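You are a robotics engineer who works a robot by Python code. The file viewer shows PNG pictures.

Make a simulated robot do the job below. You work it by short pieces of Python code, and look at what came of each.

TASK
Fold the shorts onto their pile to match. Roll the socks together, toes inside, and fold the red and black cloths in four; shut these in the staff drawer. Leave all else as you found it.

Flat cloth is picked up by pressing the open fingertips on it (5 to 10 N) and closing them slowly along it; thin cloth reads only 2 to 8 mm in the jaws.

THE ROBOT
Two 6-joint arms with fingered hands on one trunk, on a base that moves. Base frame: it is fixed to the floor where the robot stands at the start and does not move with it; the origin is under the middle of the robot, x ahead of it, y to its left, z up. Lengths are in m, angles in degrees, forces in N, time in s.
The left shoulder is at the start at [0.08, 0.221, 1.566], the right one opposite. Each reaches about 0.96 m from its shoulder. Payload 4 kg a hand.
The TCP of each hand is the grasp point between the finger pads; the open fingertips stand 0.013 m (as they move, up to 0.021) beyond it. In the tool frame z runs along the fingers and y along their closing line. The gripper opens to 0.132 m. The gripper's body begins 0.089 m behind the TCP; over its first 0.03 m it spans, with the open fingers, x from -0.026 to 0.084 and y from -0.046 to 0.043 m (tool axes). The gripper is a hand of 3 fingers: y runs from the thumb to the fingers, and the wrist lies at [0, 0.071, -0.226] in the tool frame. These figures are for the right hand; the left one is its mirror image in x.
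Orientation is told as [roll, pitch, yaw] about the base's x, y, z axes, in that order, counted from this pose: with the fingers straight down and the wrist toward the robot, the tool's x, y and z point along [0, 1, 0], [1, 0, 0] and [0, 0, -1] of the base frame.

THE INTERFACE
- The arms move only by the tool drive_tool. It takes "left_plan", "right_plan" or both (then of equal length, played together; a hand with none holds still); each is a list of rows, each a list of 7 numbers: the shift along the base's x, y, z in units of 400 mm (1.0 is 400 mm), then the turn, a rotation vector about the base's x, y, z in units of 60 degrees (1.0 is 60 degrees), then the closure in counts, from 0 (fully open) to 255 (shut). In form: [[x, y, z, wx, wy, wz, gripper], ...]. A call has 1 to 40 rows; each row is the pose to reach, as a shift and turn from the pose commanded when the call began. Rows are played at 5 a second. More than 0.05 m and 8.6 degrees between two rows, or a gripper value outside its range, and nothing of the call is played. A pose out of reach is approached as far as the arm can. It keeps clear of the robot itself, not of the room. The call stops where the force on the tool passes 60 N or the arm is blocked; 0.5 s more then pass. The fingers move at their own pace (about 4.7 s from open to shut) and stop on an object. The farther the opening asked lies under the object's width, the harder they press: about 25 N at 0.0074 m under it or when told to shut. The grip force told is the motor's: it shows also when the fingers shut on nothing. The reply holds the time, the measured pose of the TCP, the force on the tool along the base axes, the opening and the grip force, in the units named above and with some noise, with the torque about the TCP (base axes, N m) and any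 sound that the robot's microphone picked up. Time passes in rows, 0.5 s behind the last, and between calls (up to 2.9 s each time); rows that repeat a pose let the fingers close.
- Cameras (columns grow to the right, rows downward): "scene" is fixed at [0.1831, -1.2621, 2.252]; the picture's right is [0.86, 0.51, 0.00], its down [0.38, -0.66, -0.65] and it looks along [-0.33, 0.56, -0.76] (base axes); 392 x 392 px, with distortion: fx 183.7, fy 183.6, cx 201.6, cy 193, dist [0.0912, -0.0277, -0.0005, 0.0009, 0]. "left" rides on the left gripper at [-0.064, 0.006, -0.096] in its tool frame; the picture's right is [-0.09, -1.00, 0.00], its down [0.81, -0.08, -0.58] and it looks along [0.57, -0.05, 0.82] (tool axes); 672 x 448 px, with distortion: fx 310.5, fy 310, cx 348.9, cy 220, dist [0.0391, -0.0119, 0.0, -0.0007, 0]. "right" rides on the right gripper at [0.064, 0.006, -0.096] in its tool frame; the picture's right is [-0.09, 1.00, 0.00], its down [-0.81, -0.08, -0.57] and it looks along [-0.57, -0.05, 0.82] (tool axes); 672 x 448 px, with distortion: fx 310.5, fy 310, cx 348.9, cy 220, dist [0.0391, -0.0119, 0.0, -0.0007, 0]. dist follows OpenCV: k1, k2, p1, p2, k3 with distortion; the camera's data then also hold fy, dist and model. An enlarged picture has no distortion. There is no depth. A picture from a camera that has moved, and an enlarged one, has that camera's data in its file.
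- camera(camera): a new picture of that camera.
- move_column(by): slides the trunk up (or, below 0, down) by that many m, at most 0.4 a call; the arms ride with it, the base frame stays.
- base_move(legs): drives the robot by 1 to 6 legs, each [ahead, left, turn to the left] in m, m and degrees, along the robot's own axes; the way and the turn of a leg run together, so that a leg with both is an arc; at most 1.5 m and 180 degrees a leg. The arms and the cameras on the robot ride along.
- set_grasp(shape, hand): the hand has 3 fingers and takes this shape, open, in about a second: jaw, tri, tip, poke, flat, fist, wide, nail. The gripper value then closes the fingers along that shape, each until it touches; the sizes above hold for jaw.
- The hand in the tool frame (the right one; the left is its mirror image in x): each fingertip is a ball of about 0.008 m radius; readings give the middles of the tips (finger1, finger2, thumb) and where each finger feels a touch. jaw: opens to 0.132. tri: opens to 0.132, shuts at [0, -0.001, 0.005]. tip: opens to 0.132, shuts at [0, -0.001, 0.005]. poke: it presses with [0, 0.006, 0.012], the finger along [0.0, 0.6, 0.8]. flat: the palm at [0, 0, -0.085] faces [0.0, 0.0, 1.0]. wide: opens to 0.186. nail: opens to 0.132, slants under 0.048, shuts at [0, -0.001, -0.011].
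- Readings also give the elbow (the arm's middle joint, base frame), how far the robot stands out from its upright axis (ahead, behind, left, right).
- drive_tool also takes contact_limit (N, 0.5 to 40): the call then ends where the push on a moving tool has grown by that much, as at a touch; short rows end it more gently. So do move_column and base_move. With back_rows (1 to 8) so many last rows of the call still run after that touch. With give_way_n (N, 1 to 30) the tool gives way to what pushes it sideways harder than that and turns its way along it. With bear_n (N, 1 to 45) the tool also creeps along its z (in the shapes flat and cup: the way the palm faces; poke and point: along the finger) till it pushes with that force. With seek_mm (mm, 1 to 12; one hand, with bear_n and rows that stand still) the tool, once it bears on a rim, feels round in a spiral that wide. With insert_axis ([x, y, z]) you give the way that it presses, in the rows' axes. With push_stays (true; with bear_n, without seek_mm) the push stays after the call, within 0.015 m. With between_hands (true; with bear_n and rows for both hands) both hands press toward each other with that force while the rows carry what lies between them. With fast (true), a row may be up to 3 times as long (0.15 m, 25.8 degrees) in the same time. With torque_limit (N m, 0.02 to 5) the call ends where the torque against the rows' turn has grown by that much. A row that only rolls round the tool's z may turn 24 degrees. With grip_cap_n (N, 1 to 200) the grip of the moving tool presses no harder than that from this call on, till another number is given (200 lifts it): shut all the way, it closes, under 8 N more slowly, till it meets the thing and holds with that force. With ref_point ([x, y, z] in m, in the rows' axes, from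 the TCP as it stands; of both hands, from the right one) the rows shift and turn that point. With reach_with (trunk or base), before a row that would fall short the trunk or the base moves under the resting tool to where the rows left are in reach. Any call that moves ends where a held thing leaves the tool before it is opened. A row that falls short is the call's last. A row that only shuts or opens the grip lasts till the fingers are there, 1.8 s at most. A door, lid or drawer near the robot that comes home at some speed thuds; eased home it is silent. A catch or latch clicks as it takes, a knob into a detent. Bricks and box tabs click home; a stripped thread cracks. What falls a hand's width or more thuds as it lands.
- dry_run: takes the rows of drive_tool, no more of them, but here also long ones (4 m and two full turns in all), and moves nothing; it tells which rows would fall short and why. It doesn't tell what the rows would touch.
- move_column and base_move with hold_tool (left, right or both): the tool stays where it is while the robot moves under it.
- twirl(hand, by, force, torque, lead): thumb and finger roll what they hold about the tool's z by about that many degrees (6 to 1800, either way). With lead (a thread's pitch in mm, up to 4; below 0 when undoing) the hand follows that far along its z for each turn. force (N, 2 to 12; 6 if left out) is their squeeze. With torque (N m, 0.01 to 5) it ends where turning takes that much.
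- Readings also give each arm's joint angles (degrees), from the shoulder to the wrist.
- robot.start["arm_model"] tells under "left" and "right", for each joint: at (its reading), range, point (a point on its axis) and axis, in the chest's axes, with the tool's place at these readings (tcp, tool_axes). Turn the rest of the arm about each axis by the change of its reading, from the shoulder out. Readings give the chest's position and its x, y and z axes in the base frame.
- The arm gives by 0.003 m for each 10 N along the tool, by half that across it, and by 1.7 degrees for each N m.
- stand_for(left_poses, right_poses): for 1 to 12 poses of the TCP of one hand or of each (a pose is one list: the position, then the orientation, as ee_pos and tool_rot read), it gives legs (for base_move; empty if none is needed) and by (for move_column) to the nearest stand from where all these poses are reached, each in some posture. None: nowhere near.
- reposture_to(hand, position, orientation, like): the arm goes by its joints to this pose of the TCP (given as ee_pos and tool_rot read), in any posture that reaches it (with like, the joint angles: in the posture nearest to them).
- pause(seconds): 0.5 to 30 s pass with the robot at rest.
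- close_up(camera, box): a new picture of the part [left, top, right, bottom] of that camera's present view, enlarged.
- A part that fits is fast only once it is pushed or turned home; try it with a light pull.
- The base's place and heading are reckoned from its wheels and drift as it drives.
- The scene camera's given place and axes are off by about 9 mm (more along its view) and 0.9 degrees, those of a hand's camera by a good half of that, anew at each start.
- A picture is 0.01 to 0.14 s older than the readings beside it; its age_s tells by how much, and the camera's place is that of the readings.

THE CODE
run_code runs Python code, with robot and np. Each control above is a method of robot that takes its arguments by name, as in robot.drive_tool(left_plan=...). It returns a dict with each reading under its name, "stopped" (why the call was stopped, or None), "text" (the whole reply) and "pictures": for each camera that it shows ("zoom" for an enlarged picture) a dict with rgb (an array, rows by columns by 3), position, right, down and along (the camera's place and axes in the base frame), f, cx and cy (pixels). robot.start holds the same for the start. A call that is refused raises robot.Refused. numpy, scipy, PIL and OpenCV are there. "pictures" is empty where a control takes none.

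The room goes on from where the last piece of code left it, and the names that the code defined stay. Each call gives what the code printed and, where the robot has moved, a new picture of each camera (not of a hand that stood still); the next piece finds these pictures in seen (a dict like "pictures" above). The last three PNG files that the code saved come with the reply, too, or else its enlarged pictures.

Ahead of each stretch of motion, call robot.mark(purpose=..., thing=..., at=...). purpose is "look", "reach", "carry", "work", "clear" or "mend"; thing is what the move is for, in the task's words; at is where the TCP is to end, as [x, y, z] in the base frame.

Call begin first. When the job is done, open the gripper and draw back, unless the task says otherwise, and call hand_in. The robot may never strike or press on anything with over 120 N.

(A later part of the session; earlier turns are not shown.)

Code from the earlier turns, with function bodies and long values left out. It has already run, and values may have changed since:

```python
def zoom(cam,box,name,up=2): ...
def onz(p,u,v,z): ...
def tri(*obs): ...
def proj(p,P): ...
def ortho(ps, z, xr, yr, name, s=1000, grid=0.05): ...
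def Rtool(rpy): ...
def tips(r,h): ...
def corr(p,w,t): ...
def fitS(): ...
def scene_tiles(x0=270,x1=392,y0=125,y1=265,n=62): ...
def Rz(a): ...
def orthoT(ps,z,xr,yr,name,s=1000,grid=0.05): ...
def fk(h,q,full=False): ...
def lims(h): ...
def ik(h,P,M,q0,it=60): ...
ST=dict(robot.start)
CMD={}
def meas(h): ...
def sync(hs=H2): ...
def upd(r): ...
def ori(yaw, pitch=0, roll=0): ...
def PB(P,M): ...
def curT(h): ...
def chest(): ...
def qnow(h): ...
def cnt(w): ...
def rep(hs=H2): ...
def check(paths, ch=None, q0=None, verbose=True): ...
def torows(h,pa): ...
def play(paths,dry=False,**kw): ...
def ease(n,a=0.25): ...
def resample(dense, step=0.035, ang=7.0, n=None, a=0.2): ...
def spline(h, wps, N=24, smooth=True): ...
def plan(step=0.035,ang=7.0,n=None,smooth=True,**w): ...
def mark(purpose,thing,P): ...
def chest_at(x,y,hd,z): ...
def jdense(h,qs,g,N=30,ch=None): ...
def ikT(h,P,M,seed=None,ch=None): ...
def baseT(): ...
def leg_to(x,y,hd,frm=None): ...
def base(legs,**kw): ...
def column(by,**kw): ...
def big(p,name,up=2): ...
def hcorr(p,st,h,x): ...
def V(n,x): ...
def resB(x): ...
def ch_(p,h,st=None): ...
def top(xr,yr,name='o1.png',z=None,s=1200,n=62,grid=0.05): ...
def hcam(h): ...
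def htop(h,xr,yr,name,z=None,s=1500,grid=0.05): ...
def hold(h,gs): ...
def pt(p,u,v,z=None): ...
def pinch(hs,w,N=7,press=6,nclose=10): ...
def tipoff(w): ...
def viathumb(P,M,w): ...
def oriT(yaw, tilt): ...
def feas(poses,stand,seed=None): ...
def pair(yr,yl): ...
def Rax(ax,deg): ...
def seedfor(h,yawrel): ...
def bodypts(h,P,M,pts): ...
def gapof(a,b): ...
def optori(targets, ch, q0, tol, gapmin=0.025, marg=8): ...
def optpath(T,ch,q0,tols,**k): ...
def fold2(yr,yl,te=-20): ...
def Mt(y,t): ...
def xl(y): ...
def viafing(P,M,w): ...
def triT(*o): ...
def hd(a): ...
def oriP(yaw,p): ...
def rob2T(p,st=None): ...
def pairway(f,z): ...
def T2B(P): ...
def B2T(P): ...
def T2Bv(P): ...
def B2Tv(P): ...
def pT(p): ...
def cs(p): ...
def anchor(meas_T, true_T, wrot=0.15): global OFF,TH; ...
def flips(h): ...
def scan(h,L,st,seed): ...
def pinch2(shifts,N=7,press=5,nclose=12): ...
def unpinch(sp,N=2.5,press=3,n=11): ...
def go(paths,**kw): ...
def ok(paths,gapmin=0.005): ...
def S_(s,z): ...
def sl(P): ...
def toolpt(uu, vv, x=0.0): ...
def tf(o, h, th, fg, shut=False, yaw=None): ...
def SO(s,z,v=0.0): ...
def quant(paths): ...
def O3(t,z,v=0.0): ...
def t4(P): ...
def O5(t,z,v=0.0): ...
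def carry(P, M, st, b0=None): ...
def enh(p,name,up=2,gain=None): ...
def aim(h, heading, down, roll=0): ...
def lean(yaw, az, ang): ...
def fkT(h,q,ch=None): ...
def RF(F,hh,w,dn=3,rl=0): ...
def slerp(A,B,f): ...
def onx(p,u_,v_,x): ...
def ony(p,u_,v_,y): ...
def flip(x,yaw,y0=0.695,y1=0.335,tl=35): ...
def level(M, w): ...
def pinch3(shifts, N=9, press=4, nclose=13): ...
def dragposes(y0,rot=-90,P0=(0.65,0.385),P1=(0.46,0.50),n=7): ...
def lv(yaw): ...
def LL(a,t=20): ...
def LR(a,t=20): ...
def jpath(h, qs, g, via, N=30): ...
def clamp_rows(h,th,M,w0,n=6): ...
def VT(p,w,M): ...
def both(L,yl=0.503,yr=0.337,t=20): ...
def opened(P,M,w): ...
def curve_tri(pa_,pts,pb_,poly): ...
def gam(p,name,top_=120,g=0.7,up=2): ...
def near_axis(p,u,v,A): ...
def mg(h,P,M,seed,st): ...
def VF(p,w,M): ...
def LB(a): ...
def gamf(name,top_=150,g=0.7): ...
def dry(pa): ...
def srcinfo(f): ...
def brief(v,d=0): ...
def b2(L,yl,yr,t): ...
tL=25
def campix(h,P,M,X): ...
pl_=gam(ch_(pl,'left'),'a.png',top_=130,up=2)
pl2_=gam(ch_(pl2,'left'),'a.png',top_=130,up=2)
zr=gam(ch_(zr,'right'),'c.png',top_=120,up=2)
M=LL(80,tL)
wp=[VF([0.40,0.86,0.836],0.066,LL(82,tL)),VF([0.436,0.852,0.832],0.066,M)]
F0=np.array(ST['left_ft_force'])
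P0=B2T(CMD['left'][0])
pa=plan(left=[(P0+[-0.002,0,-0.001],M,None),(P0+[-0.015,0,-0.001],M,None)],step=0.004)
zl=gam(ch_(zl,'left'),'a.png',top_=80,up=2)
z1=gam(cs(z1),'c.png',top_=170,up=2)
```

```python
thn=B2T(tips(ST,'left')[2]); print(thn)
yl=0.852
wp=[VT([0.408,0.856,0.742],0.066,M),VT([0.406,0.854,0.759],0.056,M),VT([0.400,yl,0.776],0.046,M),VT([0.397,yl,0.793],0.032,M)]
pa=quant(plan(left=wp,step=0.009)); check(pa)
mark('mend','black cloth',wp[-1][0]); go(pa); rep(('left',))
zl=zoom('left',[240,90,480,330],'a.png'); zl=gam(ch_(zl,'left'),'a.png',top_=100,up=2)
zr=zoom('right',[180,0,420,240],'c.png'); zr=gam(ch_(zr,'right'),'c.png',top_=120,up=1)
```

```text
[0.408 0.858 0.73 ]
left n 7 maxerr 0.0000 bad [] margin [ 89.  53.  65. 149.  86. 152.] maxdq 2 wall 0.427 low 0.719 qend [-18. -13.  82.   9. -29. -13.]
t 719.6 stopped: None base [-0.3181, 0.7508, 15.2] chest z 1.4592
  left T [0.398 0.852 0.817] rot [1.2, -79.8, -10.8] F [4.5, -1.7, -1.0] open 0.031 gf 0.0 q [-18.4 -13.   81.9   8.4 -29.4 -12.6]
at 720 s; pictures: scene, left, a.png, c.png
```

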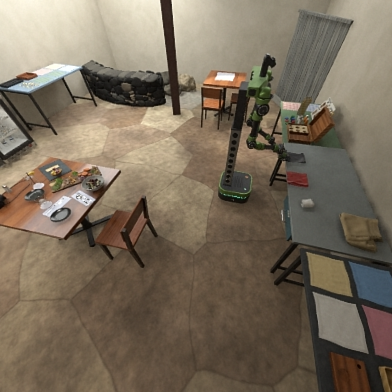

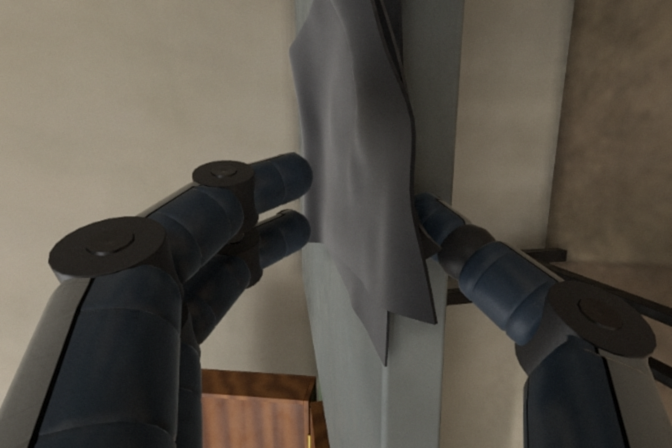

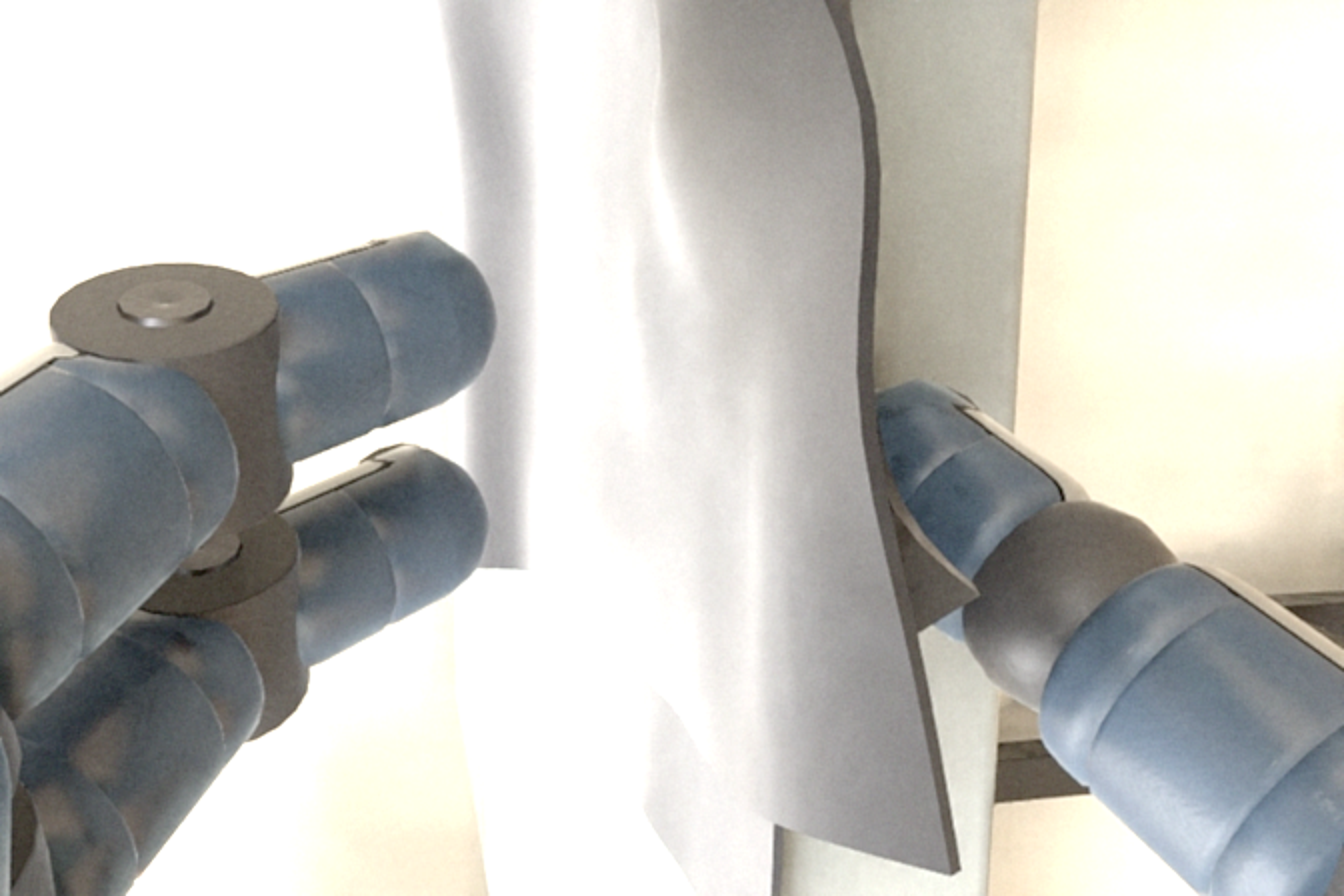

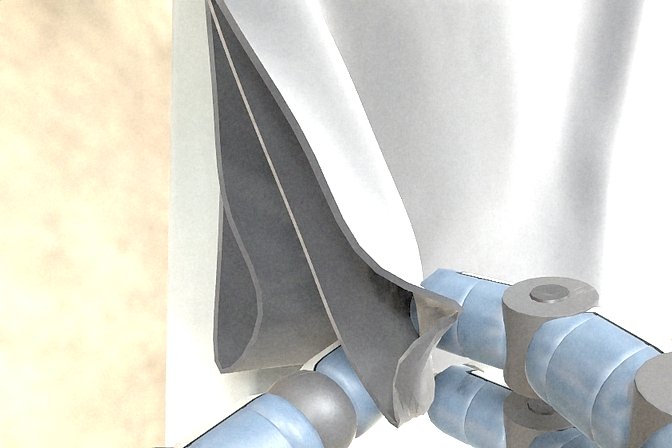

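```python
th=np.array([0.398,yl,0.7945])
mark('mend','black cloth',[0.445,0.872,0.868])
play({'left':clamp_rows('left',th,M,0.032)}); rep(('left',))
wl=[([0.408,0.853,0.83],LL(78,tL),None),([0.44,0.866,0.868],LL(74,tL),None)]
wr=[([0.428,0.729,0.85],LR(62,tL),None),([0.438,0.739,0.872],LR(66,tL),None)]
pa=plan(left=wl,right=wr,step=0.012); check(pa); assert dry(pa)
print([round(float(np.linalg.norm(a[0]-b[0])),3) for a,b in zip(pa['left'],pa['right'])])
go(pa); rep()
pl=robot.camera(camera='left')['pictures']['left']; pl_=gam(ch_(pl,'left'),'a.png',top_=110,up=2)
pr=robot.camera(camera='right')['pictures']['right']; pr_=gam(ch_(pr,'right'),'b.png',top_=130,up=2)
z1=zoom('scene',[276,142,310,176],'c.png'); z1=gam(cs(z1),'c.png',top_=170,up=2)
```

```text
t 721.8 stopped: None base [-0.3181, 0.7508, 15.2] chest z 1.4593
  left T [0.397 0.853 0.804] rot [1.6, -80.2, -11.1] F [4.2, -1.5, 5.4] open 0.0 gf 25.0 q [-18.2 -12.1  78.5   9.5 -26.7 -14. ]
left n 9 maxerr 0.0001 bad [] margin [ 89.  54.  56. 154.  66. 157.] maxdq 3 wall 0.456 low 0.752 qend [-13.  -9.  91.   9. -49. -15.]
right n 9 maxerr 0.0000 bad [] margin [ 92.  58.  52. 159.  50. 160.] maxdq 1 wall 0.454 low 0.803 qend [-15.  -8.  95.   5. -62. -11.]
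 arm gap 0.049
[0.132, 0.13, 0.128, 0.126, 0.126, 0.126, 0.126, 0.127, 0.127]
t 725.1 stopped: None base [-0.3181, 0.7508, 15.2] chest z 1.4592
  left T [0.44  0.866 0.867] rot [0.5, -74.1, -10.0] F [4.0, -1.7, -0.4] open 0.0 gf 11.3 q [-13.6  -9.8  91.7   8.3 -48.5 -15.1]
  right T [0.437 0.739 0.872] rot [0.4, -65.9, 40.3] F [0.6, -0.2, 0.0] open 0.0 gf 25.1 q [-14.8  -8.2  95.5   5.2 -61.9 -11.7]
at 725 s; pictures: scene, right, left, a.png, b.png, c.png
```

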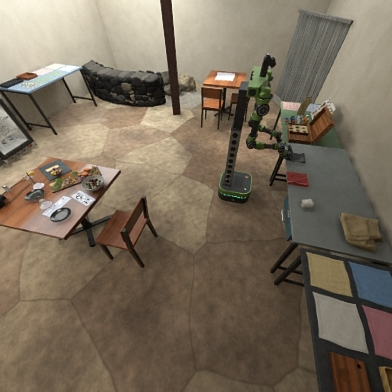

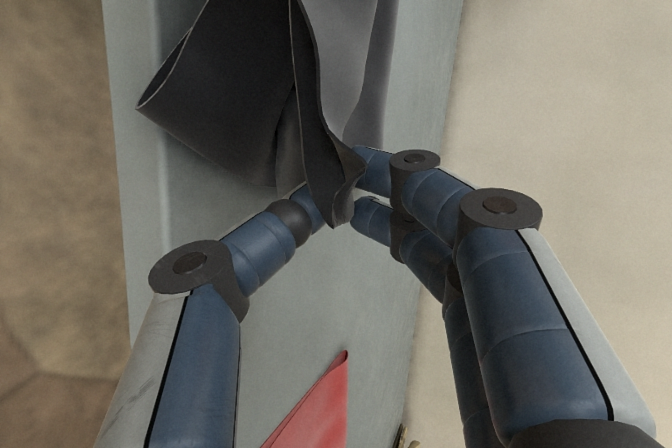

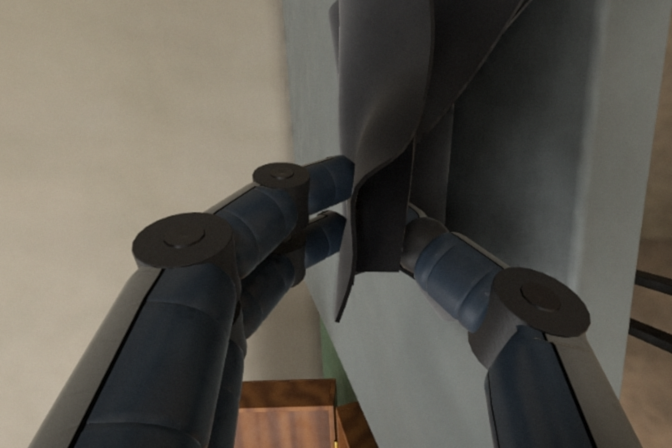

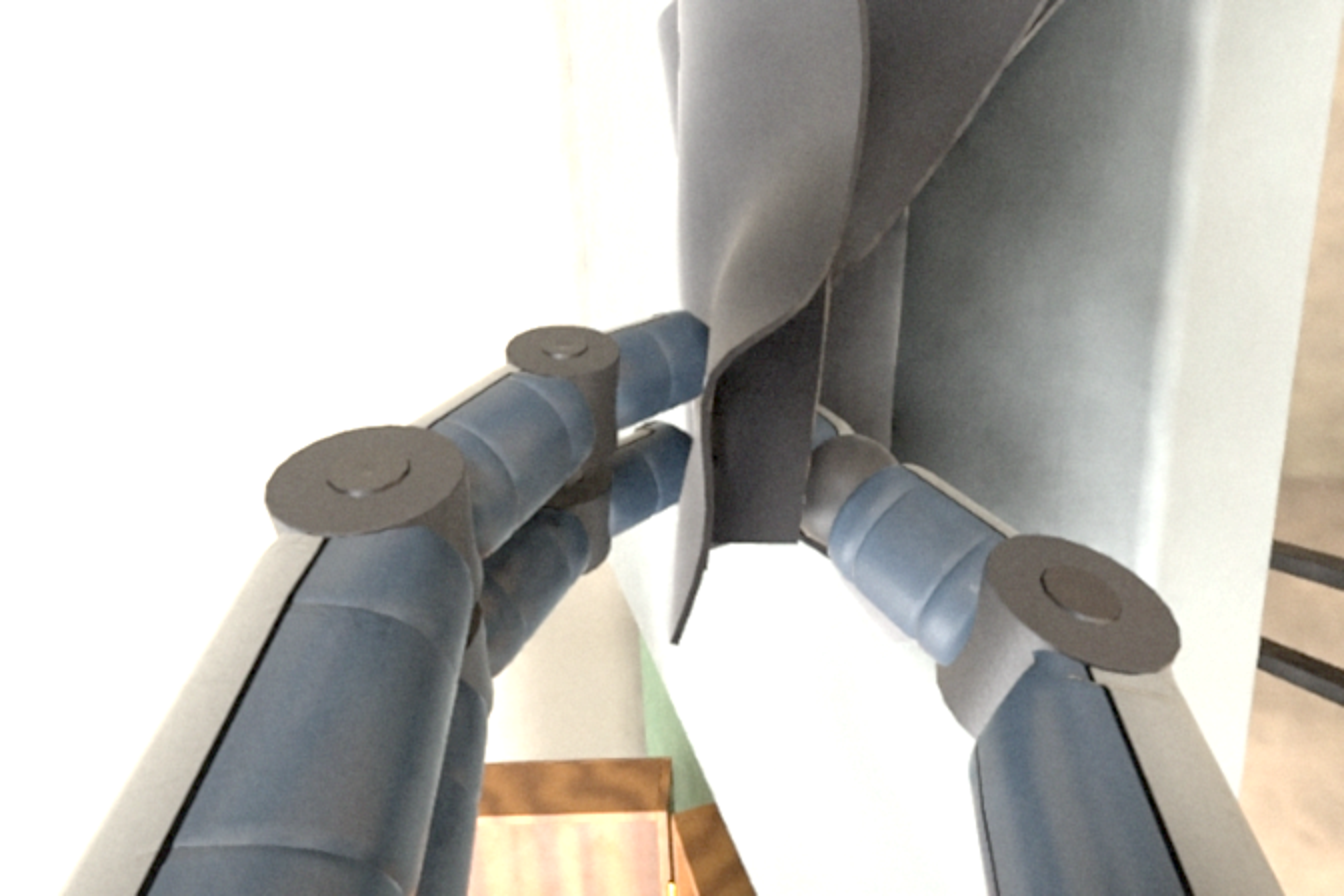

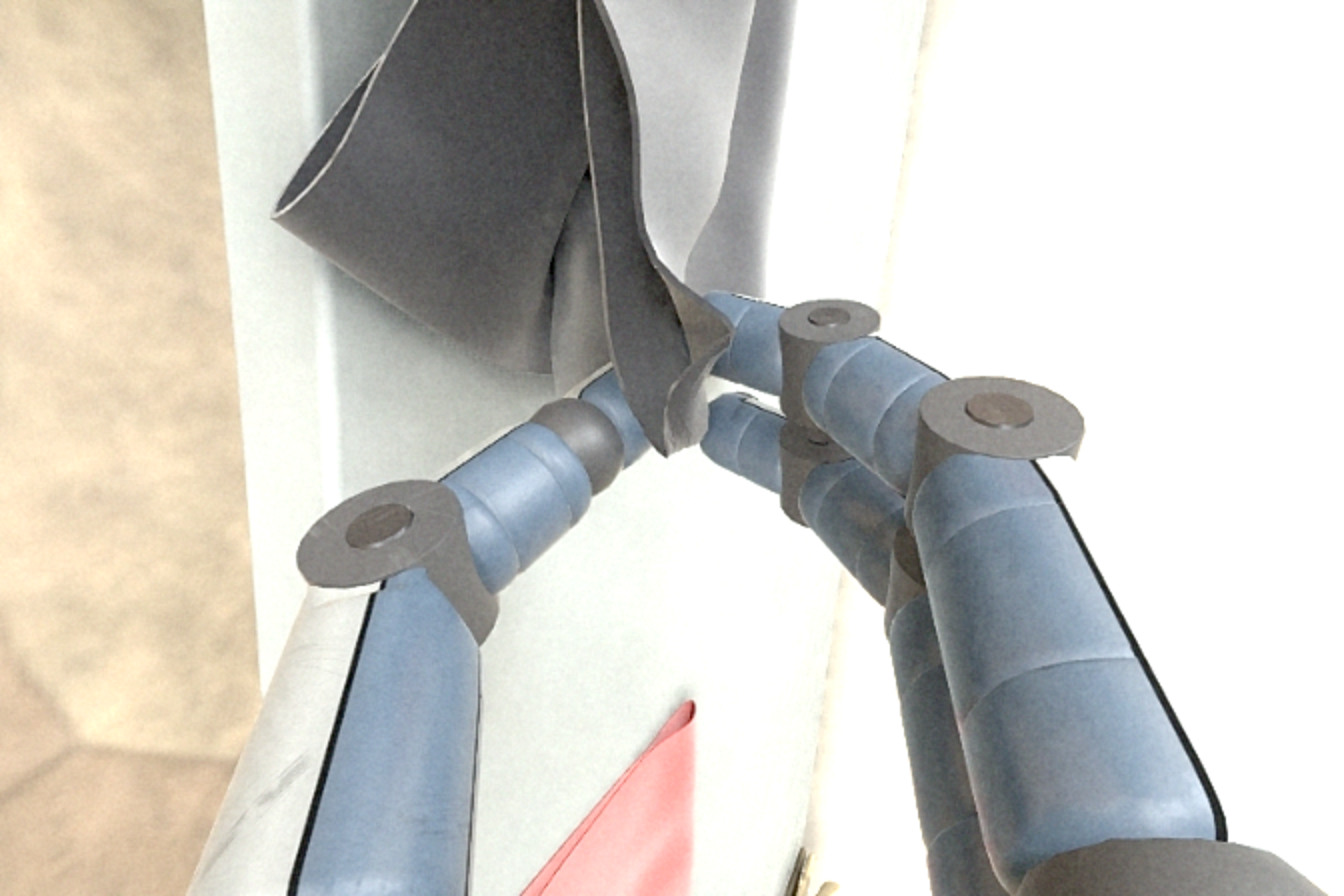

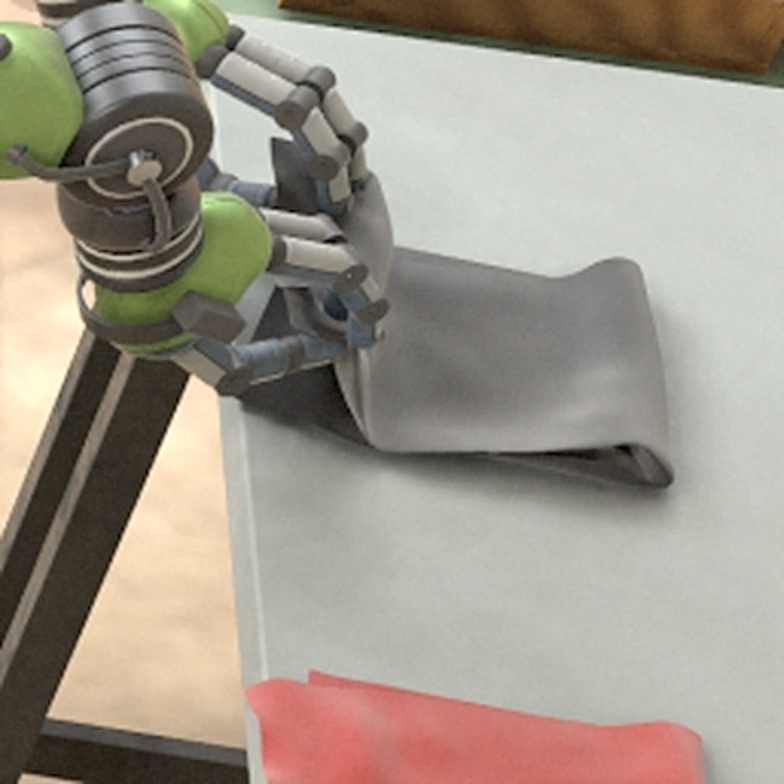

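```python
zl=zoom('left',[330,60,530,340],'a.png'); zl=gam(ch_(zl,'left'),'a.png',top_=70,up=2)
zr=zoom('right',[120,0,340,200],'b.png'); zr=gam(ch_(zr,'right'),'b.png',top_=90,up=2)
z2=zoom('scene',[282,144,300,162],'c.png'); z2=gam(cs(z2),'c.png',top_=110,up=2)
print({k:v for k,v in ST.items() if k.startswith('left') and ('finger' in k or 'touch' in k)})
```

```text
{'left_fingertips': [[-0.0116, 0.008, 0.0068], [0.0116, 0.0077, 0.0063], [-0.0003, -0.009, 0.0047]], 'left_touch': [None, None, [0.0052, -0.0371, 0.015]]}
at 725 s; pictures: a.png, b.png, c.png
```

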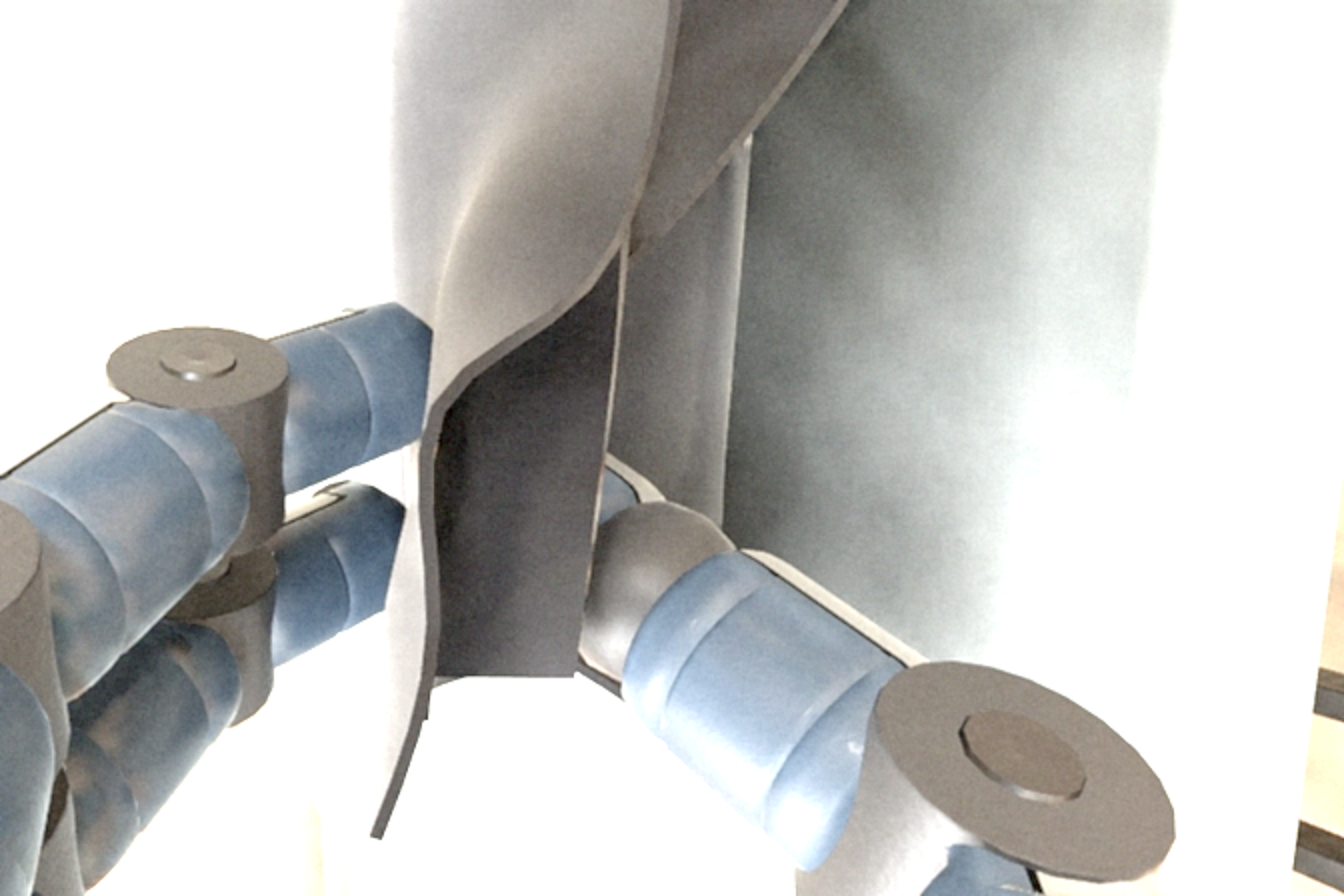

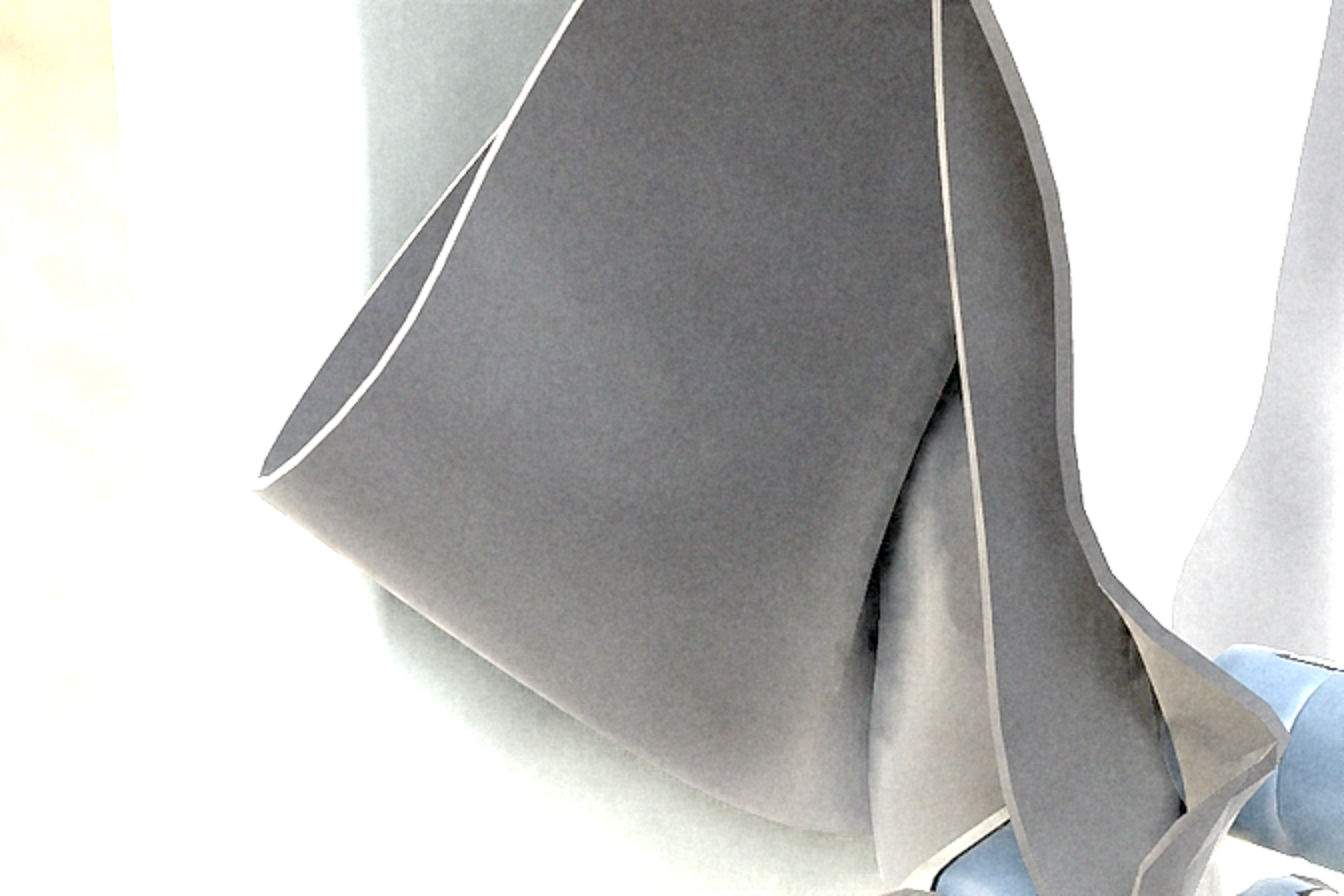

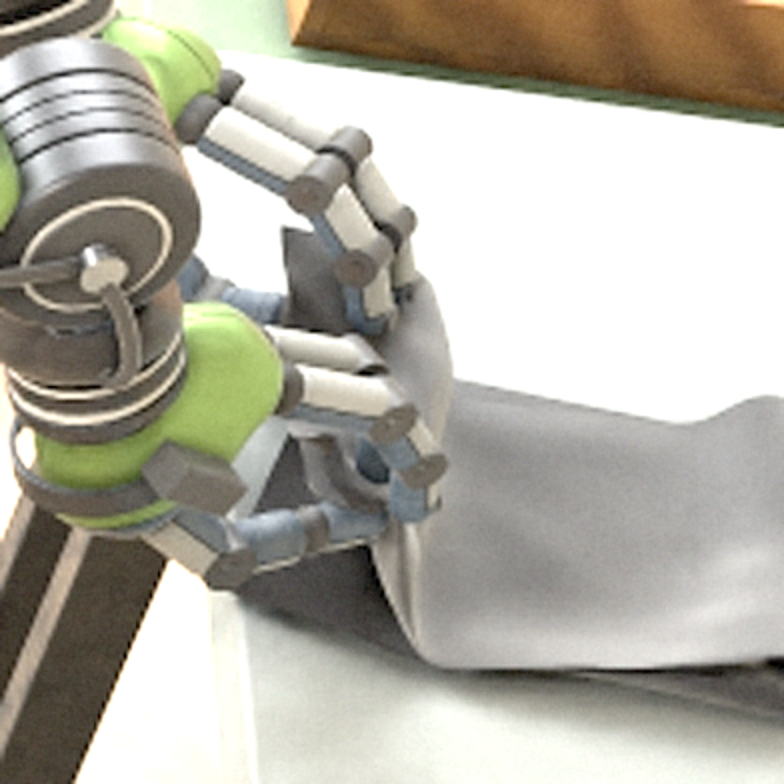

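```python
Pc=viathumb(np.array([0.397,yl,0.7955]),M,0)
wl=[([0.41,0.854,0.834],LL(78,tL),None),(Pc,M,None)]
wr=[([0.428,0.730,0.858],LR(63,tL),None),([0.42,0.729,0.848],LR(62,tL),None)]
pa=plan(left=wl,right=wr,step=0.012); check(pa)
print([round(float(np.linalg.norm(a[0]-b[0])),3) for a,b in zip(pa['left'],pa['right'])])
mark('mend','black cloth',Pc); go(pa)
wp=[VT([0.397,yl,0.789],0.014,M),VT([0.397,yl,0.776],0.034,M)]
pa=quant(plan(left=wp,step=0.004)); go(pa); rep(('left',))
zl=zoom('left',[240,60,480,400],'a.png'); zl=gam(ch_(zl,'left'),'a.png',top_=100,up=2)
pr=robot.camera(camera='right')['pictures']['right']; pr_=gam(ch_(pr,'right'),'b.png',top_=130,up=1)
```

```text
left n 8 maxerr 0.0001 bad [] margin [ 89.  54.  56. 154.  68. 157.] maxdq 3 wall 0.452 low 0.748 qend [-18. -12.  79.  10. -27. -14.]
right n 8 maxerr 0.0000 bad [] margin [ 92.  57.  52. 159.  51. 160.] maxdq 1 wall 0.453 low 0.809 qend [-14.  -9.  94.   4. -64. -12.]
 arm gap 0.049
[0.127, 0.126, 0.126, 0.127, 0.128, 0.13, 0.132, 0.134]
t 728.5 stopped: None base [-0.3181, 0.7508, 15.2] chest z 1.4592
  left T [0.397 0.852 0.8  ] rot [0.9, -79.6, -10.2] F [4.3, -0.9, 0.6] open 0.0378 gf 0.0 q [-18.7 -11.8  77.9   8.4 -26.9 -12.4]
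at 728 s; pictures: scene, right, left, a.png, b.png
```

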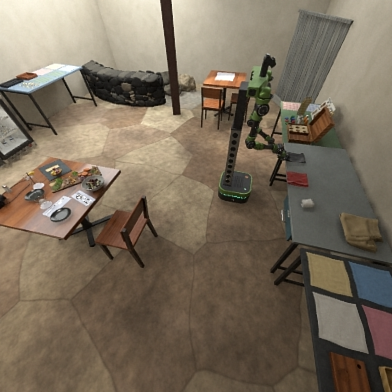

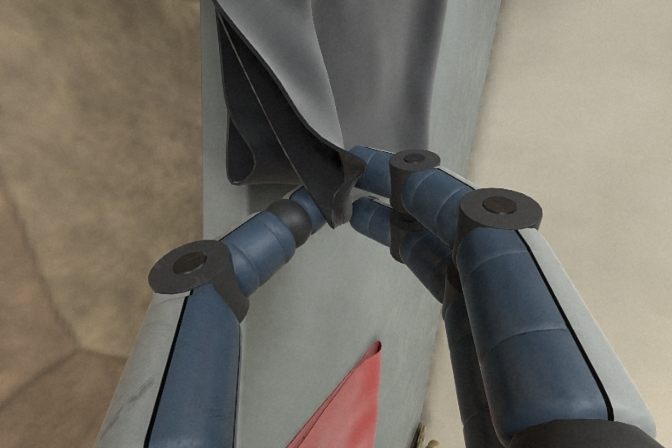

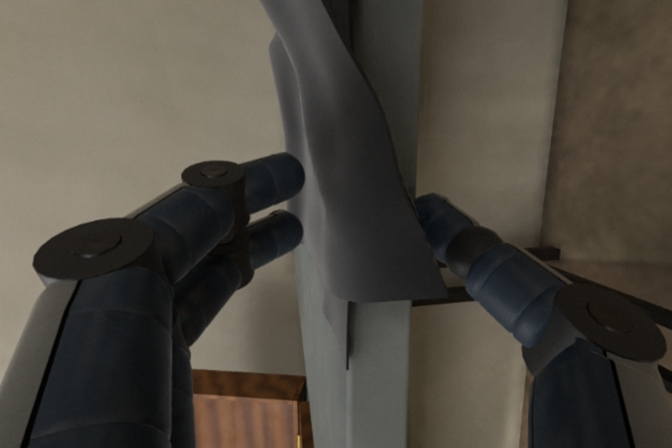

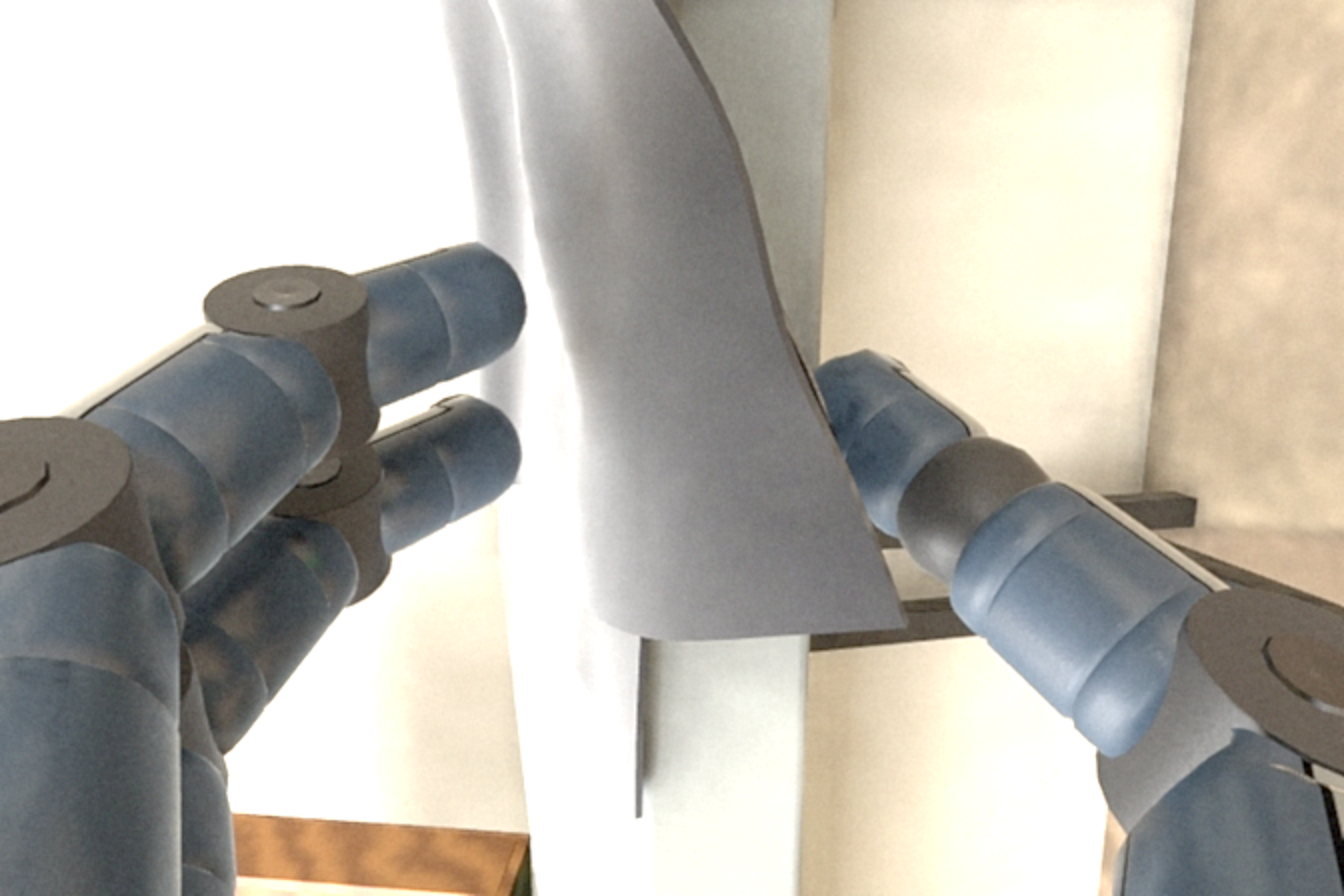

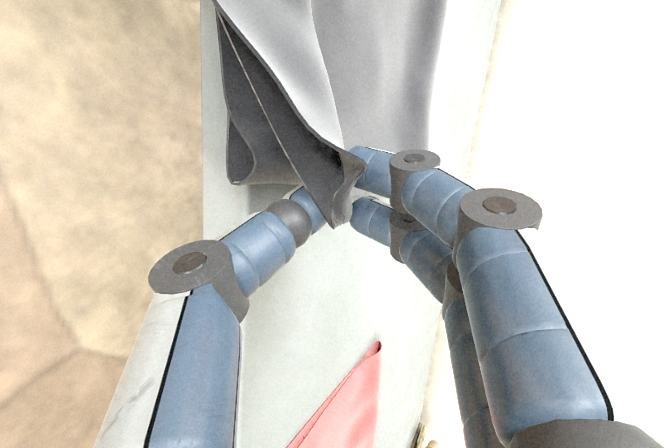

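```python
th=np.array([0.3918,0.853,0.7945])
wp=[VT([0.393,0.853,0.782],0.032,M),VT(th,0.022,M)]
pa=quant(plan(left=wp,step=0.006)); go(pa)
play({'left':clamp_rows('left',th,M,0.022,4)}); rep(('left',)); print(ST['left_touch'])
wl=[([0.396,0.854,0.82],LL(79,tL),None),([0.41,0.858,0.842],LL(77,tL),None)]
wr=[([0.422,0.730,0.851],LR(62,tL),None),([0.425,0.732,0.856],LR(63,tL),None)]
pa=plan(left=wl,right=wr,step=0.01); check(pa)
mark('mend','black cloth',wl[-1][0]); go(pa); rep(); print(ST['left_touch'])
pl=robot.camera(camera='left')['pictures']['left']; pl_=gam(ch_(pl,'left'),'a.png',top_=110,up=2)
pr=robot.camera(camera='right')['pictures']['right']; pr_=gam(ch_(pr,'right'),'b.png',top_=130,up=1)
```

```text
t 731.5 stopped: None base [-0.3181, 0.7508, 15.2] chest z 1.4593
  left T [0.391 0.854 0.804] rot [1.2, -79.9, -10.6] F [4.3, -2.3, 5.5] open 0.0 gf 24.8 q [-18.6 -13.   79.5   8.5 -26.9 -12.6]
[None, None, [0.0052, -0.0371, 0.015]]
left n 6 maxerr 0.0001 bad [] margin [ 89.  53.  59. 154.  76. 158.] maxdq 2 wall 0.426 low 0.752 qend [-16. -13.  88.   9. -39. -14.]
right n 6 maxerr 0.0000 bad [] margin [ 92.  58.  53. 160.  51. 160.] maxdq 0 wall 0.441 low 0.810 qend [-15.  -8.  94.   4. -63. -12.]
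 arm gap 0.057
t 733.4 stopped: None base [-0.3181, 0.7508, 15.2] chest z 1.4592
  left T [0.41  0.858 0.841] rot [-0.1, -76.8, -9.4] F [3.9, -1.2, -0.5] open 0.0 gf 25.2 q [-16.4 -12.9  88.3   8.1 -39.1 -13.2]
  right T [0.424 0.732 0.856] rot [0.6, -62.9, 40.0] F [0.6, 0.4, 0.2] open 0.0 gf 25.1 q [-14.4  -8.8  95.    4.9 -63.7 -11.8]
[None, None, [0.0052, -0.0371, 0.015]]
at 733 s; pictures: scene, right, left, a.png, b.png
```

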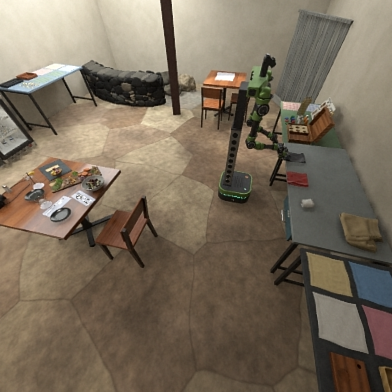

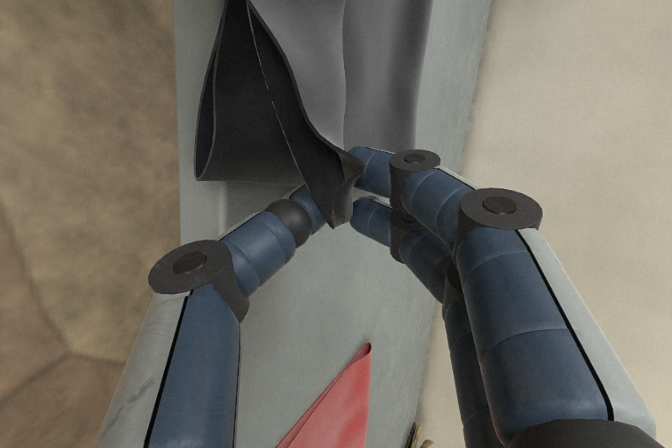

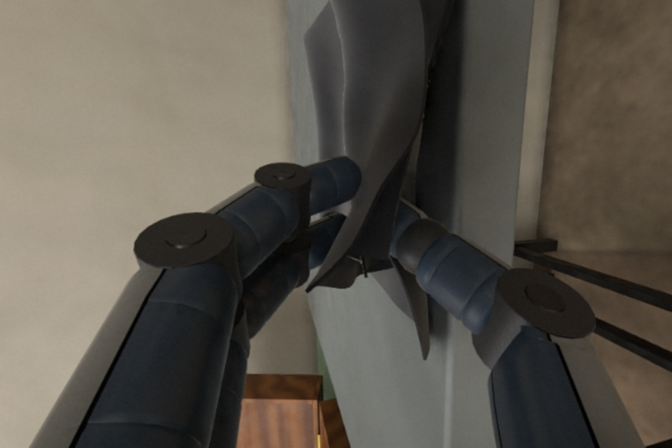

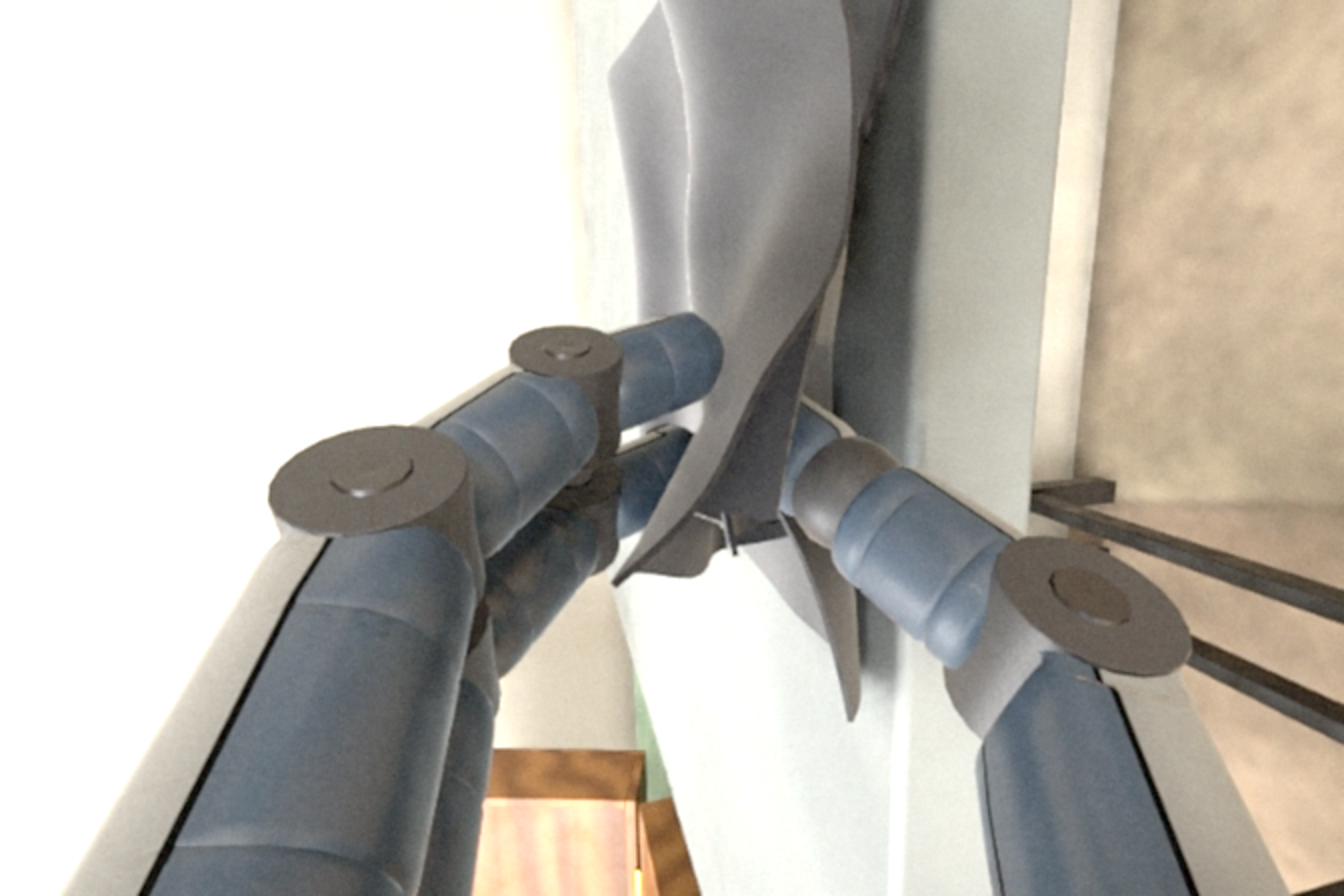

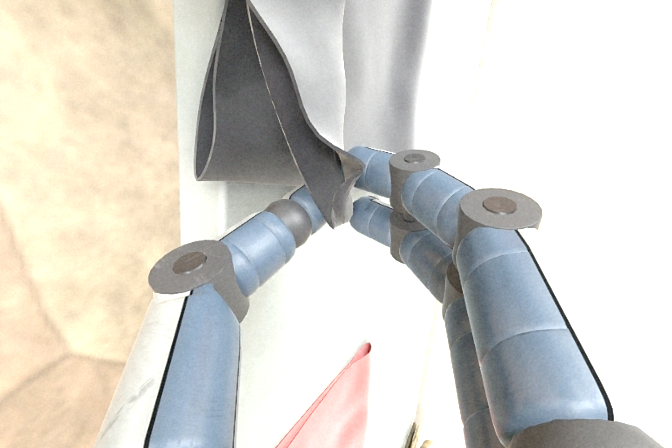

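```python
Pc=viathumb(np.array([0.3925,0.853,0.7955]),M,0)
wl=[([0.397,0.854,0.82],LL(79,tL),None),(Pc,M,None)]
wr=[([0.422,0.731,0.851],LR(62,tL),None),([0.419,0.730,0.846],LR(62,tL),None)]
pa=plan(left=wl,right=wr,step=0.01); go(pa)
th=np.array([0.3848,0.854,0.7945])
wp=[VT([0.3925,0.853,0.789],0.014,M),VT([0.391,0.853,0.777],0.032,M),VT([0.3855,0.854,0.781],0.032,M),VT(th,0.022,M)]
pa=quant(plan(left=wp,step=0.005)); go(pa)
play({'left':clamp_rows('left',th,M,0.022,4)}); rep(('left',))
wl=[([0.389,0.855,0.82],LL(79,tL),None),([0.403,0.859,0.842],LL(77,tL),None)]
wr=[([0.420,0.731,0.851],LR(62,tL),None),([0.423,0.733,0.856],LR(63,tL),None)]
pa=plan(left=wl,right=wr,step=0.01)
mark('mend','black cloth',wl[-1][0]); go(pa); rep()
pl=robot.camera(camera='left')['pictures']['left']; pl_=gam(ch_(pl,'left'),'a.png',top_=110,up=2)
pr=robot.camera(camera='right')['pictures']['right']; pr_=gam(ch_(pr,'right'),'b.png',top_=130,up=1)
```

```text
t 738.4 stopped: None base [-0.3181, 0.7508, 15.2] chest z 1.4592
  left T [0.383 0.855 0.803] rot [0.1, -79.6, -9.4] F [4.8, -1.6, 1.5] open 0.0 gf 25.4 q [-18.9 -14.   80.2   8.3 -26.9 -12. ]
t 740.2 stopped: None base [-0.3181, 0.7508, 15.2] chest z 1.4592
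  left T [0.404 0.859 0.841] rot [0.8, -76.8, -10.3] F [3.4, -1.2, -0.3] open 0.0 gf 25.0 q [-16.7 -13.9  89.    7.6 -38.8 -12.7]
  right T [0.422 0.733 0.856] rot [0.0, -62.8, 40.5] F [1.0, 0.3, 0.4] open 0.0 gf 24.8 q [-14.9  -9.   95.2   4.3 -63.7 -11.2]
at 740 s; pictures: scene, left, a.png, b.png
```

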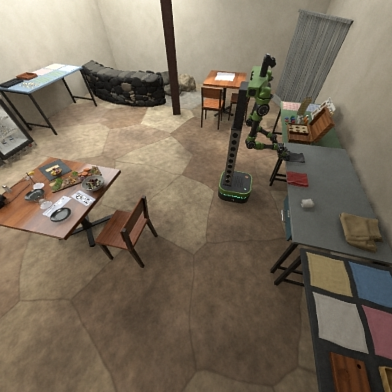

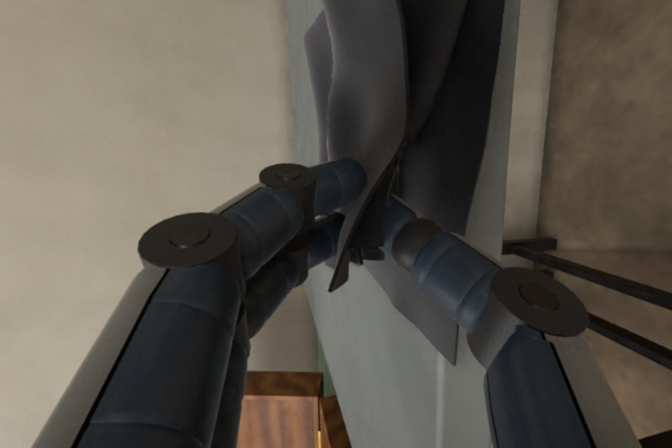

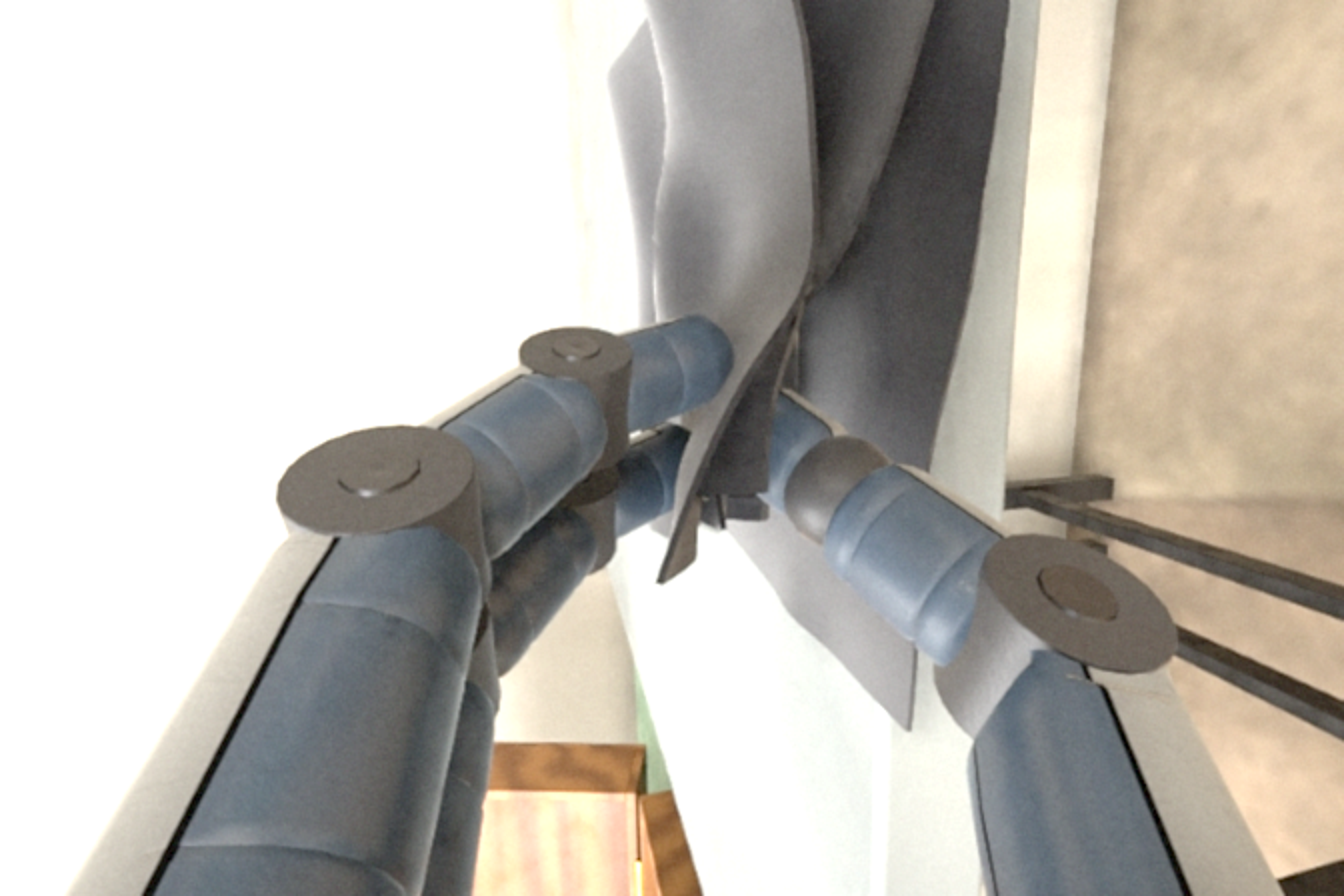

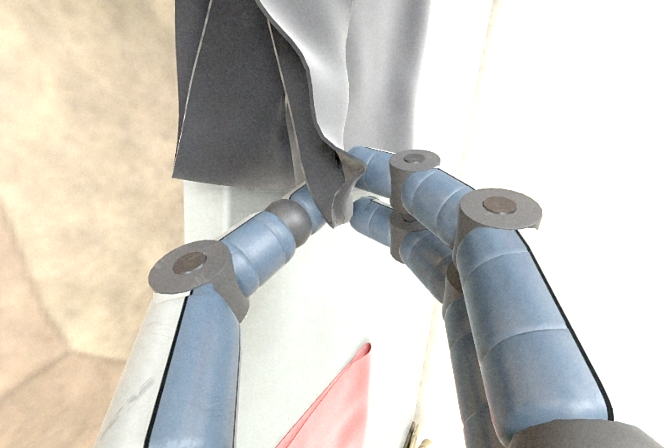

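```python
print('L1c',pt(pl_,910,728,0.803),'foldc',pt(pr_,174,177,0.80))
wl=[([0.422,0.872,0.864],LL(75,tL),None),([0.428,0.897,0.862],LL(72,tL),None)]
wr=[([0.428,0.745,0.868],LR(64,tL),None),([0.428,0.769,0.866],LR(64,tL),None)]
pa=plan(left=wl,right=wr,step=0.009); check(pa); assert dry(pa)
mark('mend','black cloth',wl[-1][0]); go(pa); rep()
pl=robot.camera(camera='left')['pictures']['left']; pl_=gam(ch_(pl,'left'),'a.png',top_=110,up=2)
pr=robot.camera(camera='right')['pictures']['right']; pr_=gam(ch_(pr,'right'),'b.png',top_=130,up=1)
z1=zoom('scene',[276,142,310,176],'c.png'); z1=gam(cs(z1),'c.png',top_=170,up=2)
```

```text
L1c [0.396 0.92  0.803] foldc [0.387 0.734 0.8  ]
left n 8 maxerr 0.0001 bad [] margin [ 91.  52.  54. 153.  63. 151.] maxdq 2 wall 0.444 low 0.792 qend [ -8. -11.  93.  11. -52. -21.]
right n 8 maxerr 0.0001 bad [] margin [ 86.  57.  51. 160.  51. 161.] maxdq 1 wall 0.444 low 0.818 qend [-21.  -7.  94.   2. -63.  -5.]
 arm gap 0.049
t 742.3 stopped: None base [-0.3181, 0.7508, 15.2] chest z 1.4592
  left T [0.428 0.897 0.861] rot [0.5, -72.1, -10.2] F [5.1, -2.3, 0.1] open 0.0 gf 25.1 q [ -8.4 -11.8  93.6  11.2 -51.3 -21.5]
  right T [0.427 0.769 0.866] rot [0.4, -64.0, 40.0] F [0.7, 0.4, 1.1] open 0.0 gf 25.1 q [-20.5  -7.3  94.8   2.2 -63.5  -4.9]
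at 743 s; pictures: scene, right, left, a.png, b.png, c.png
```

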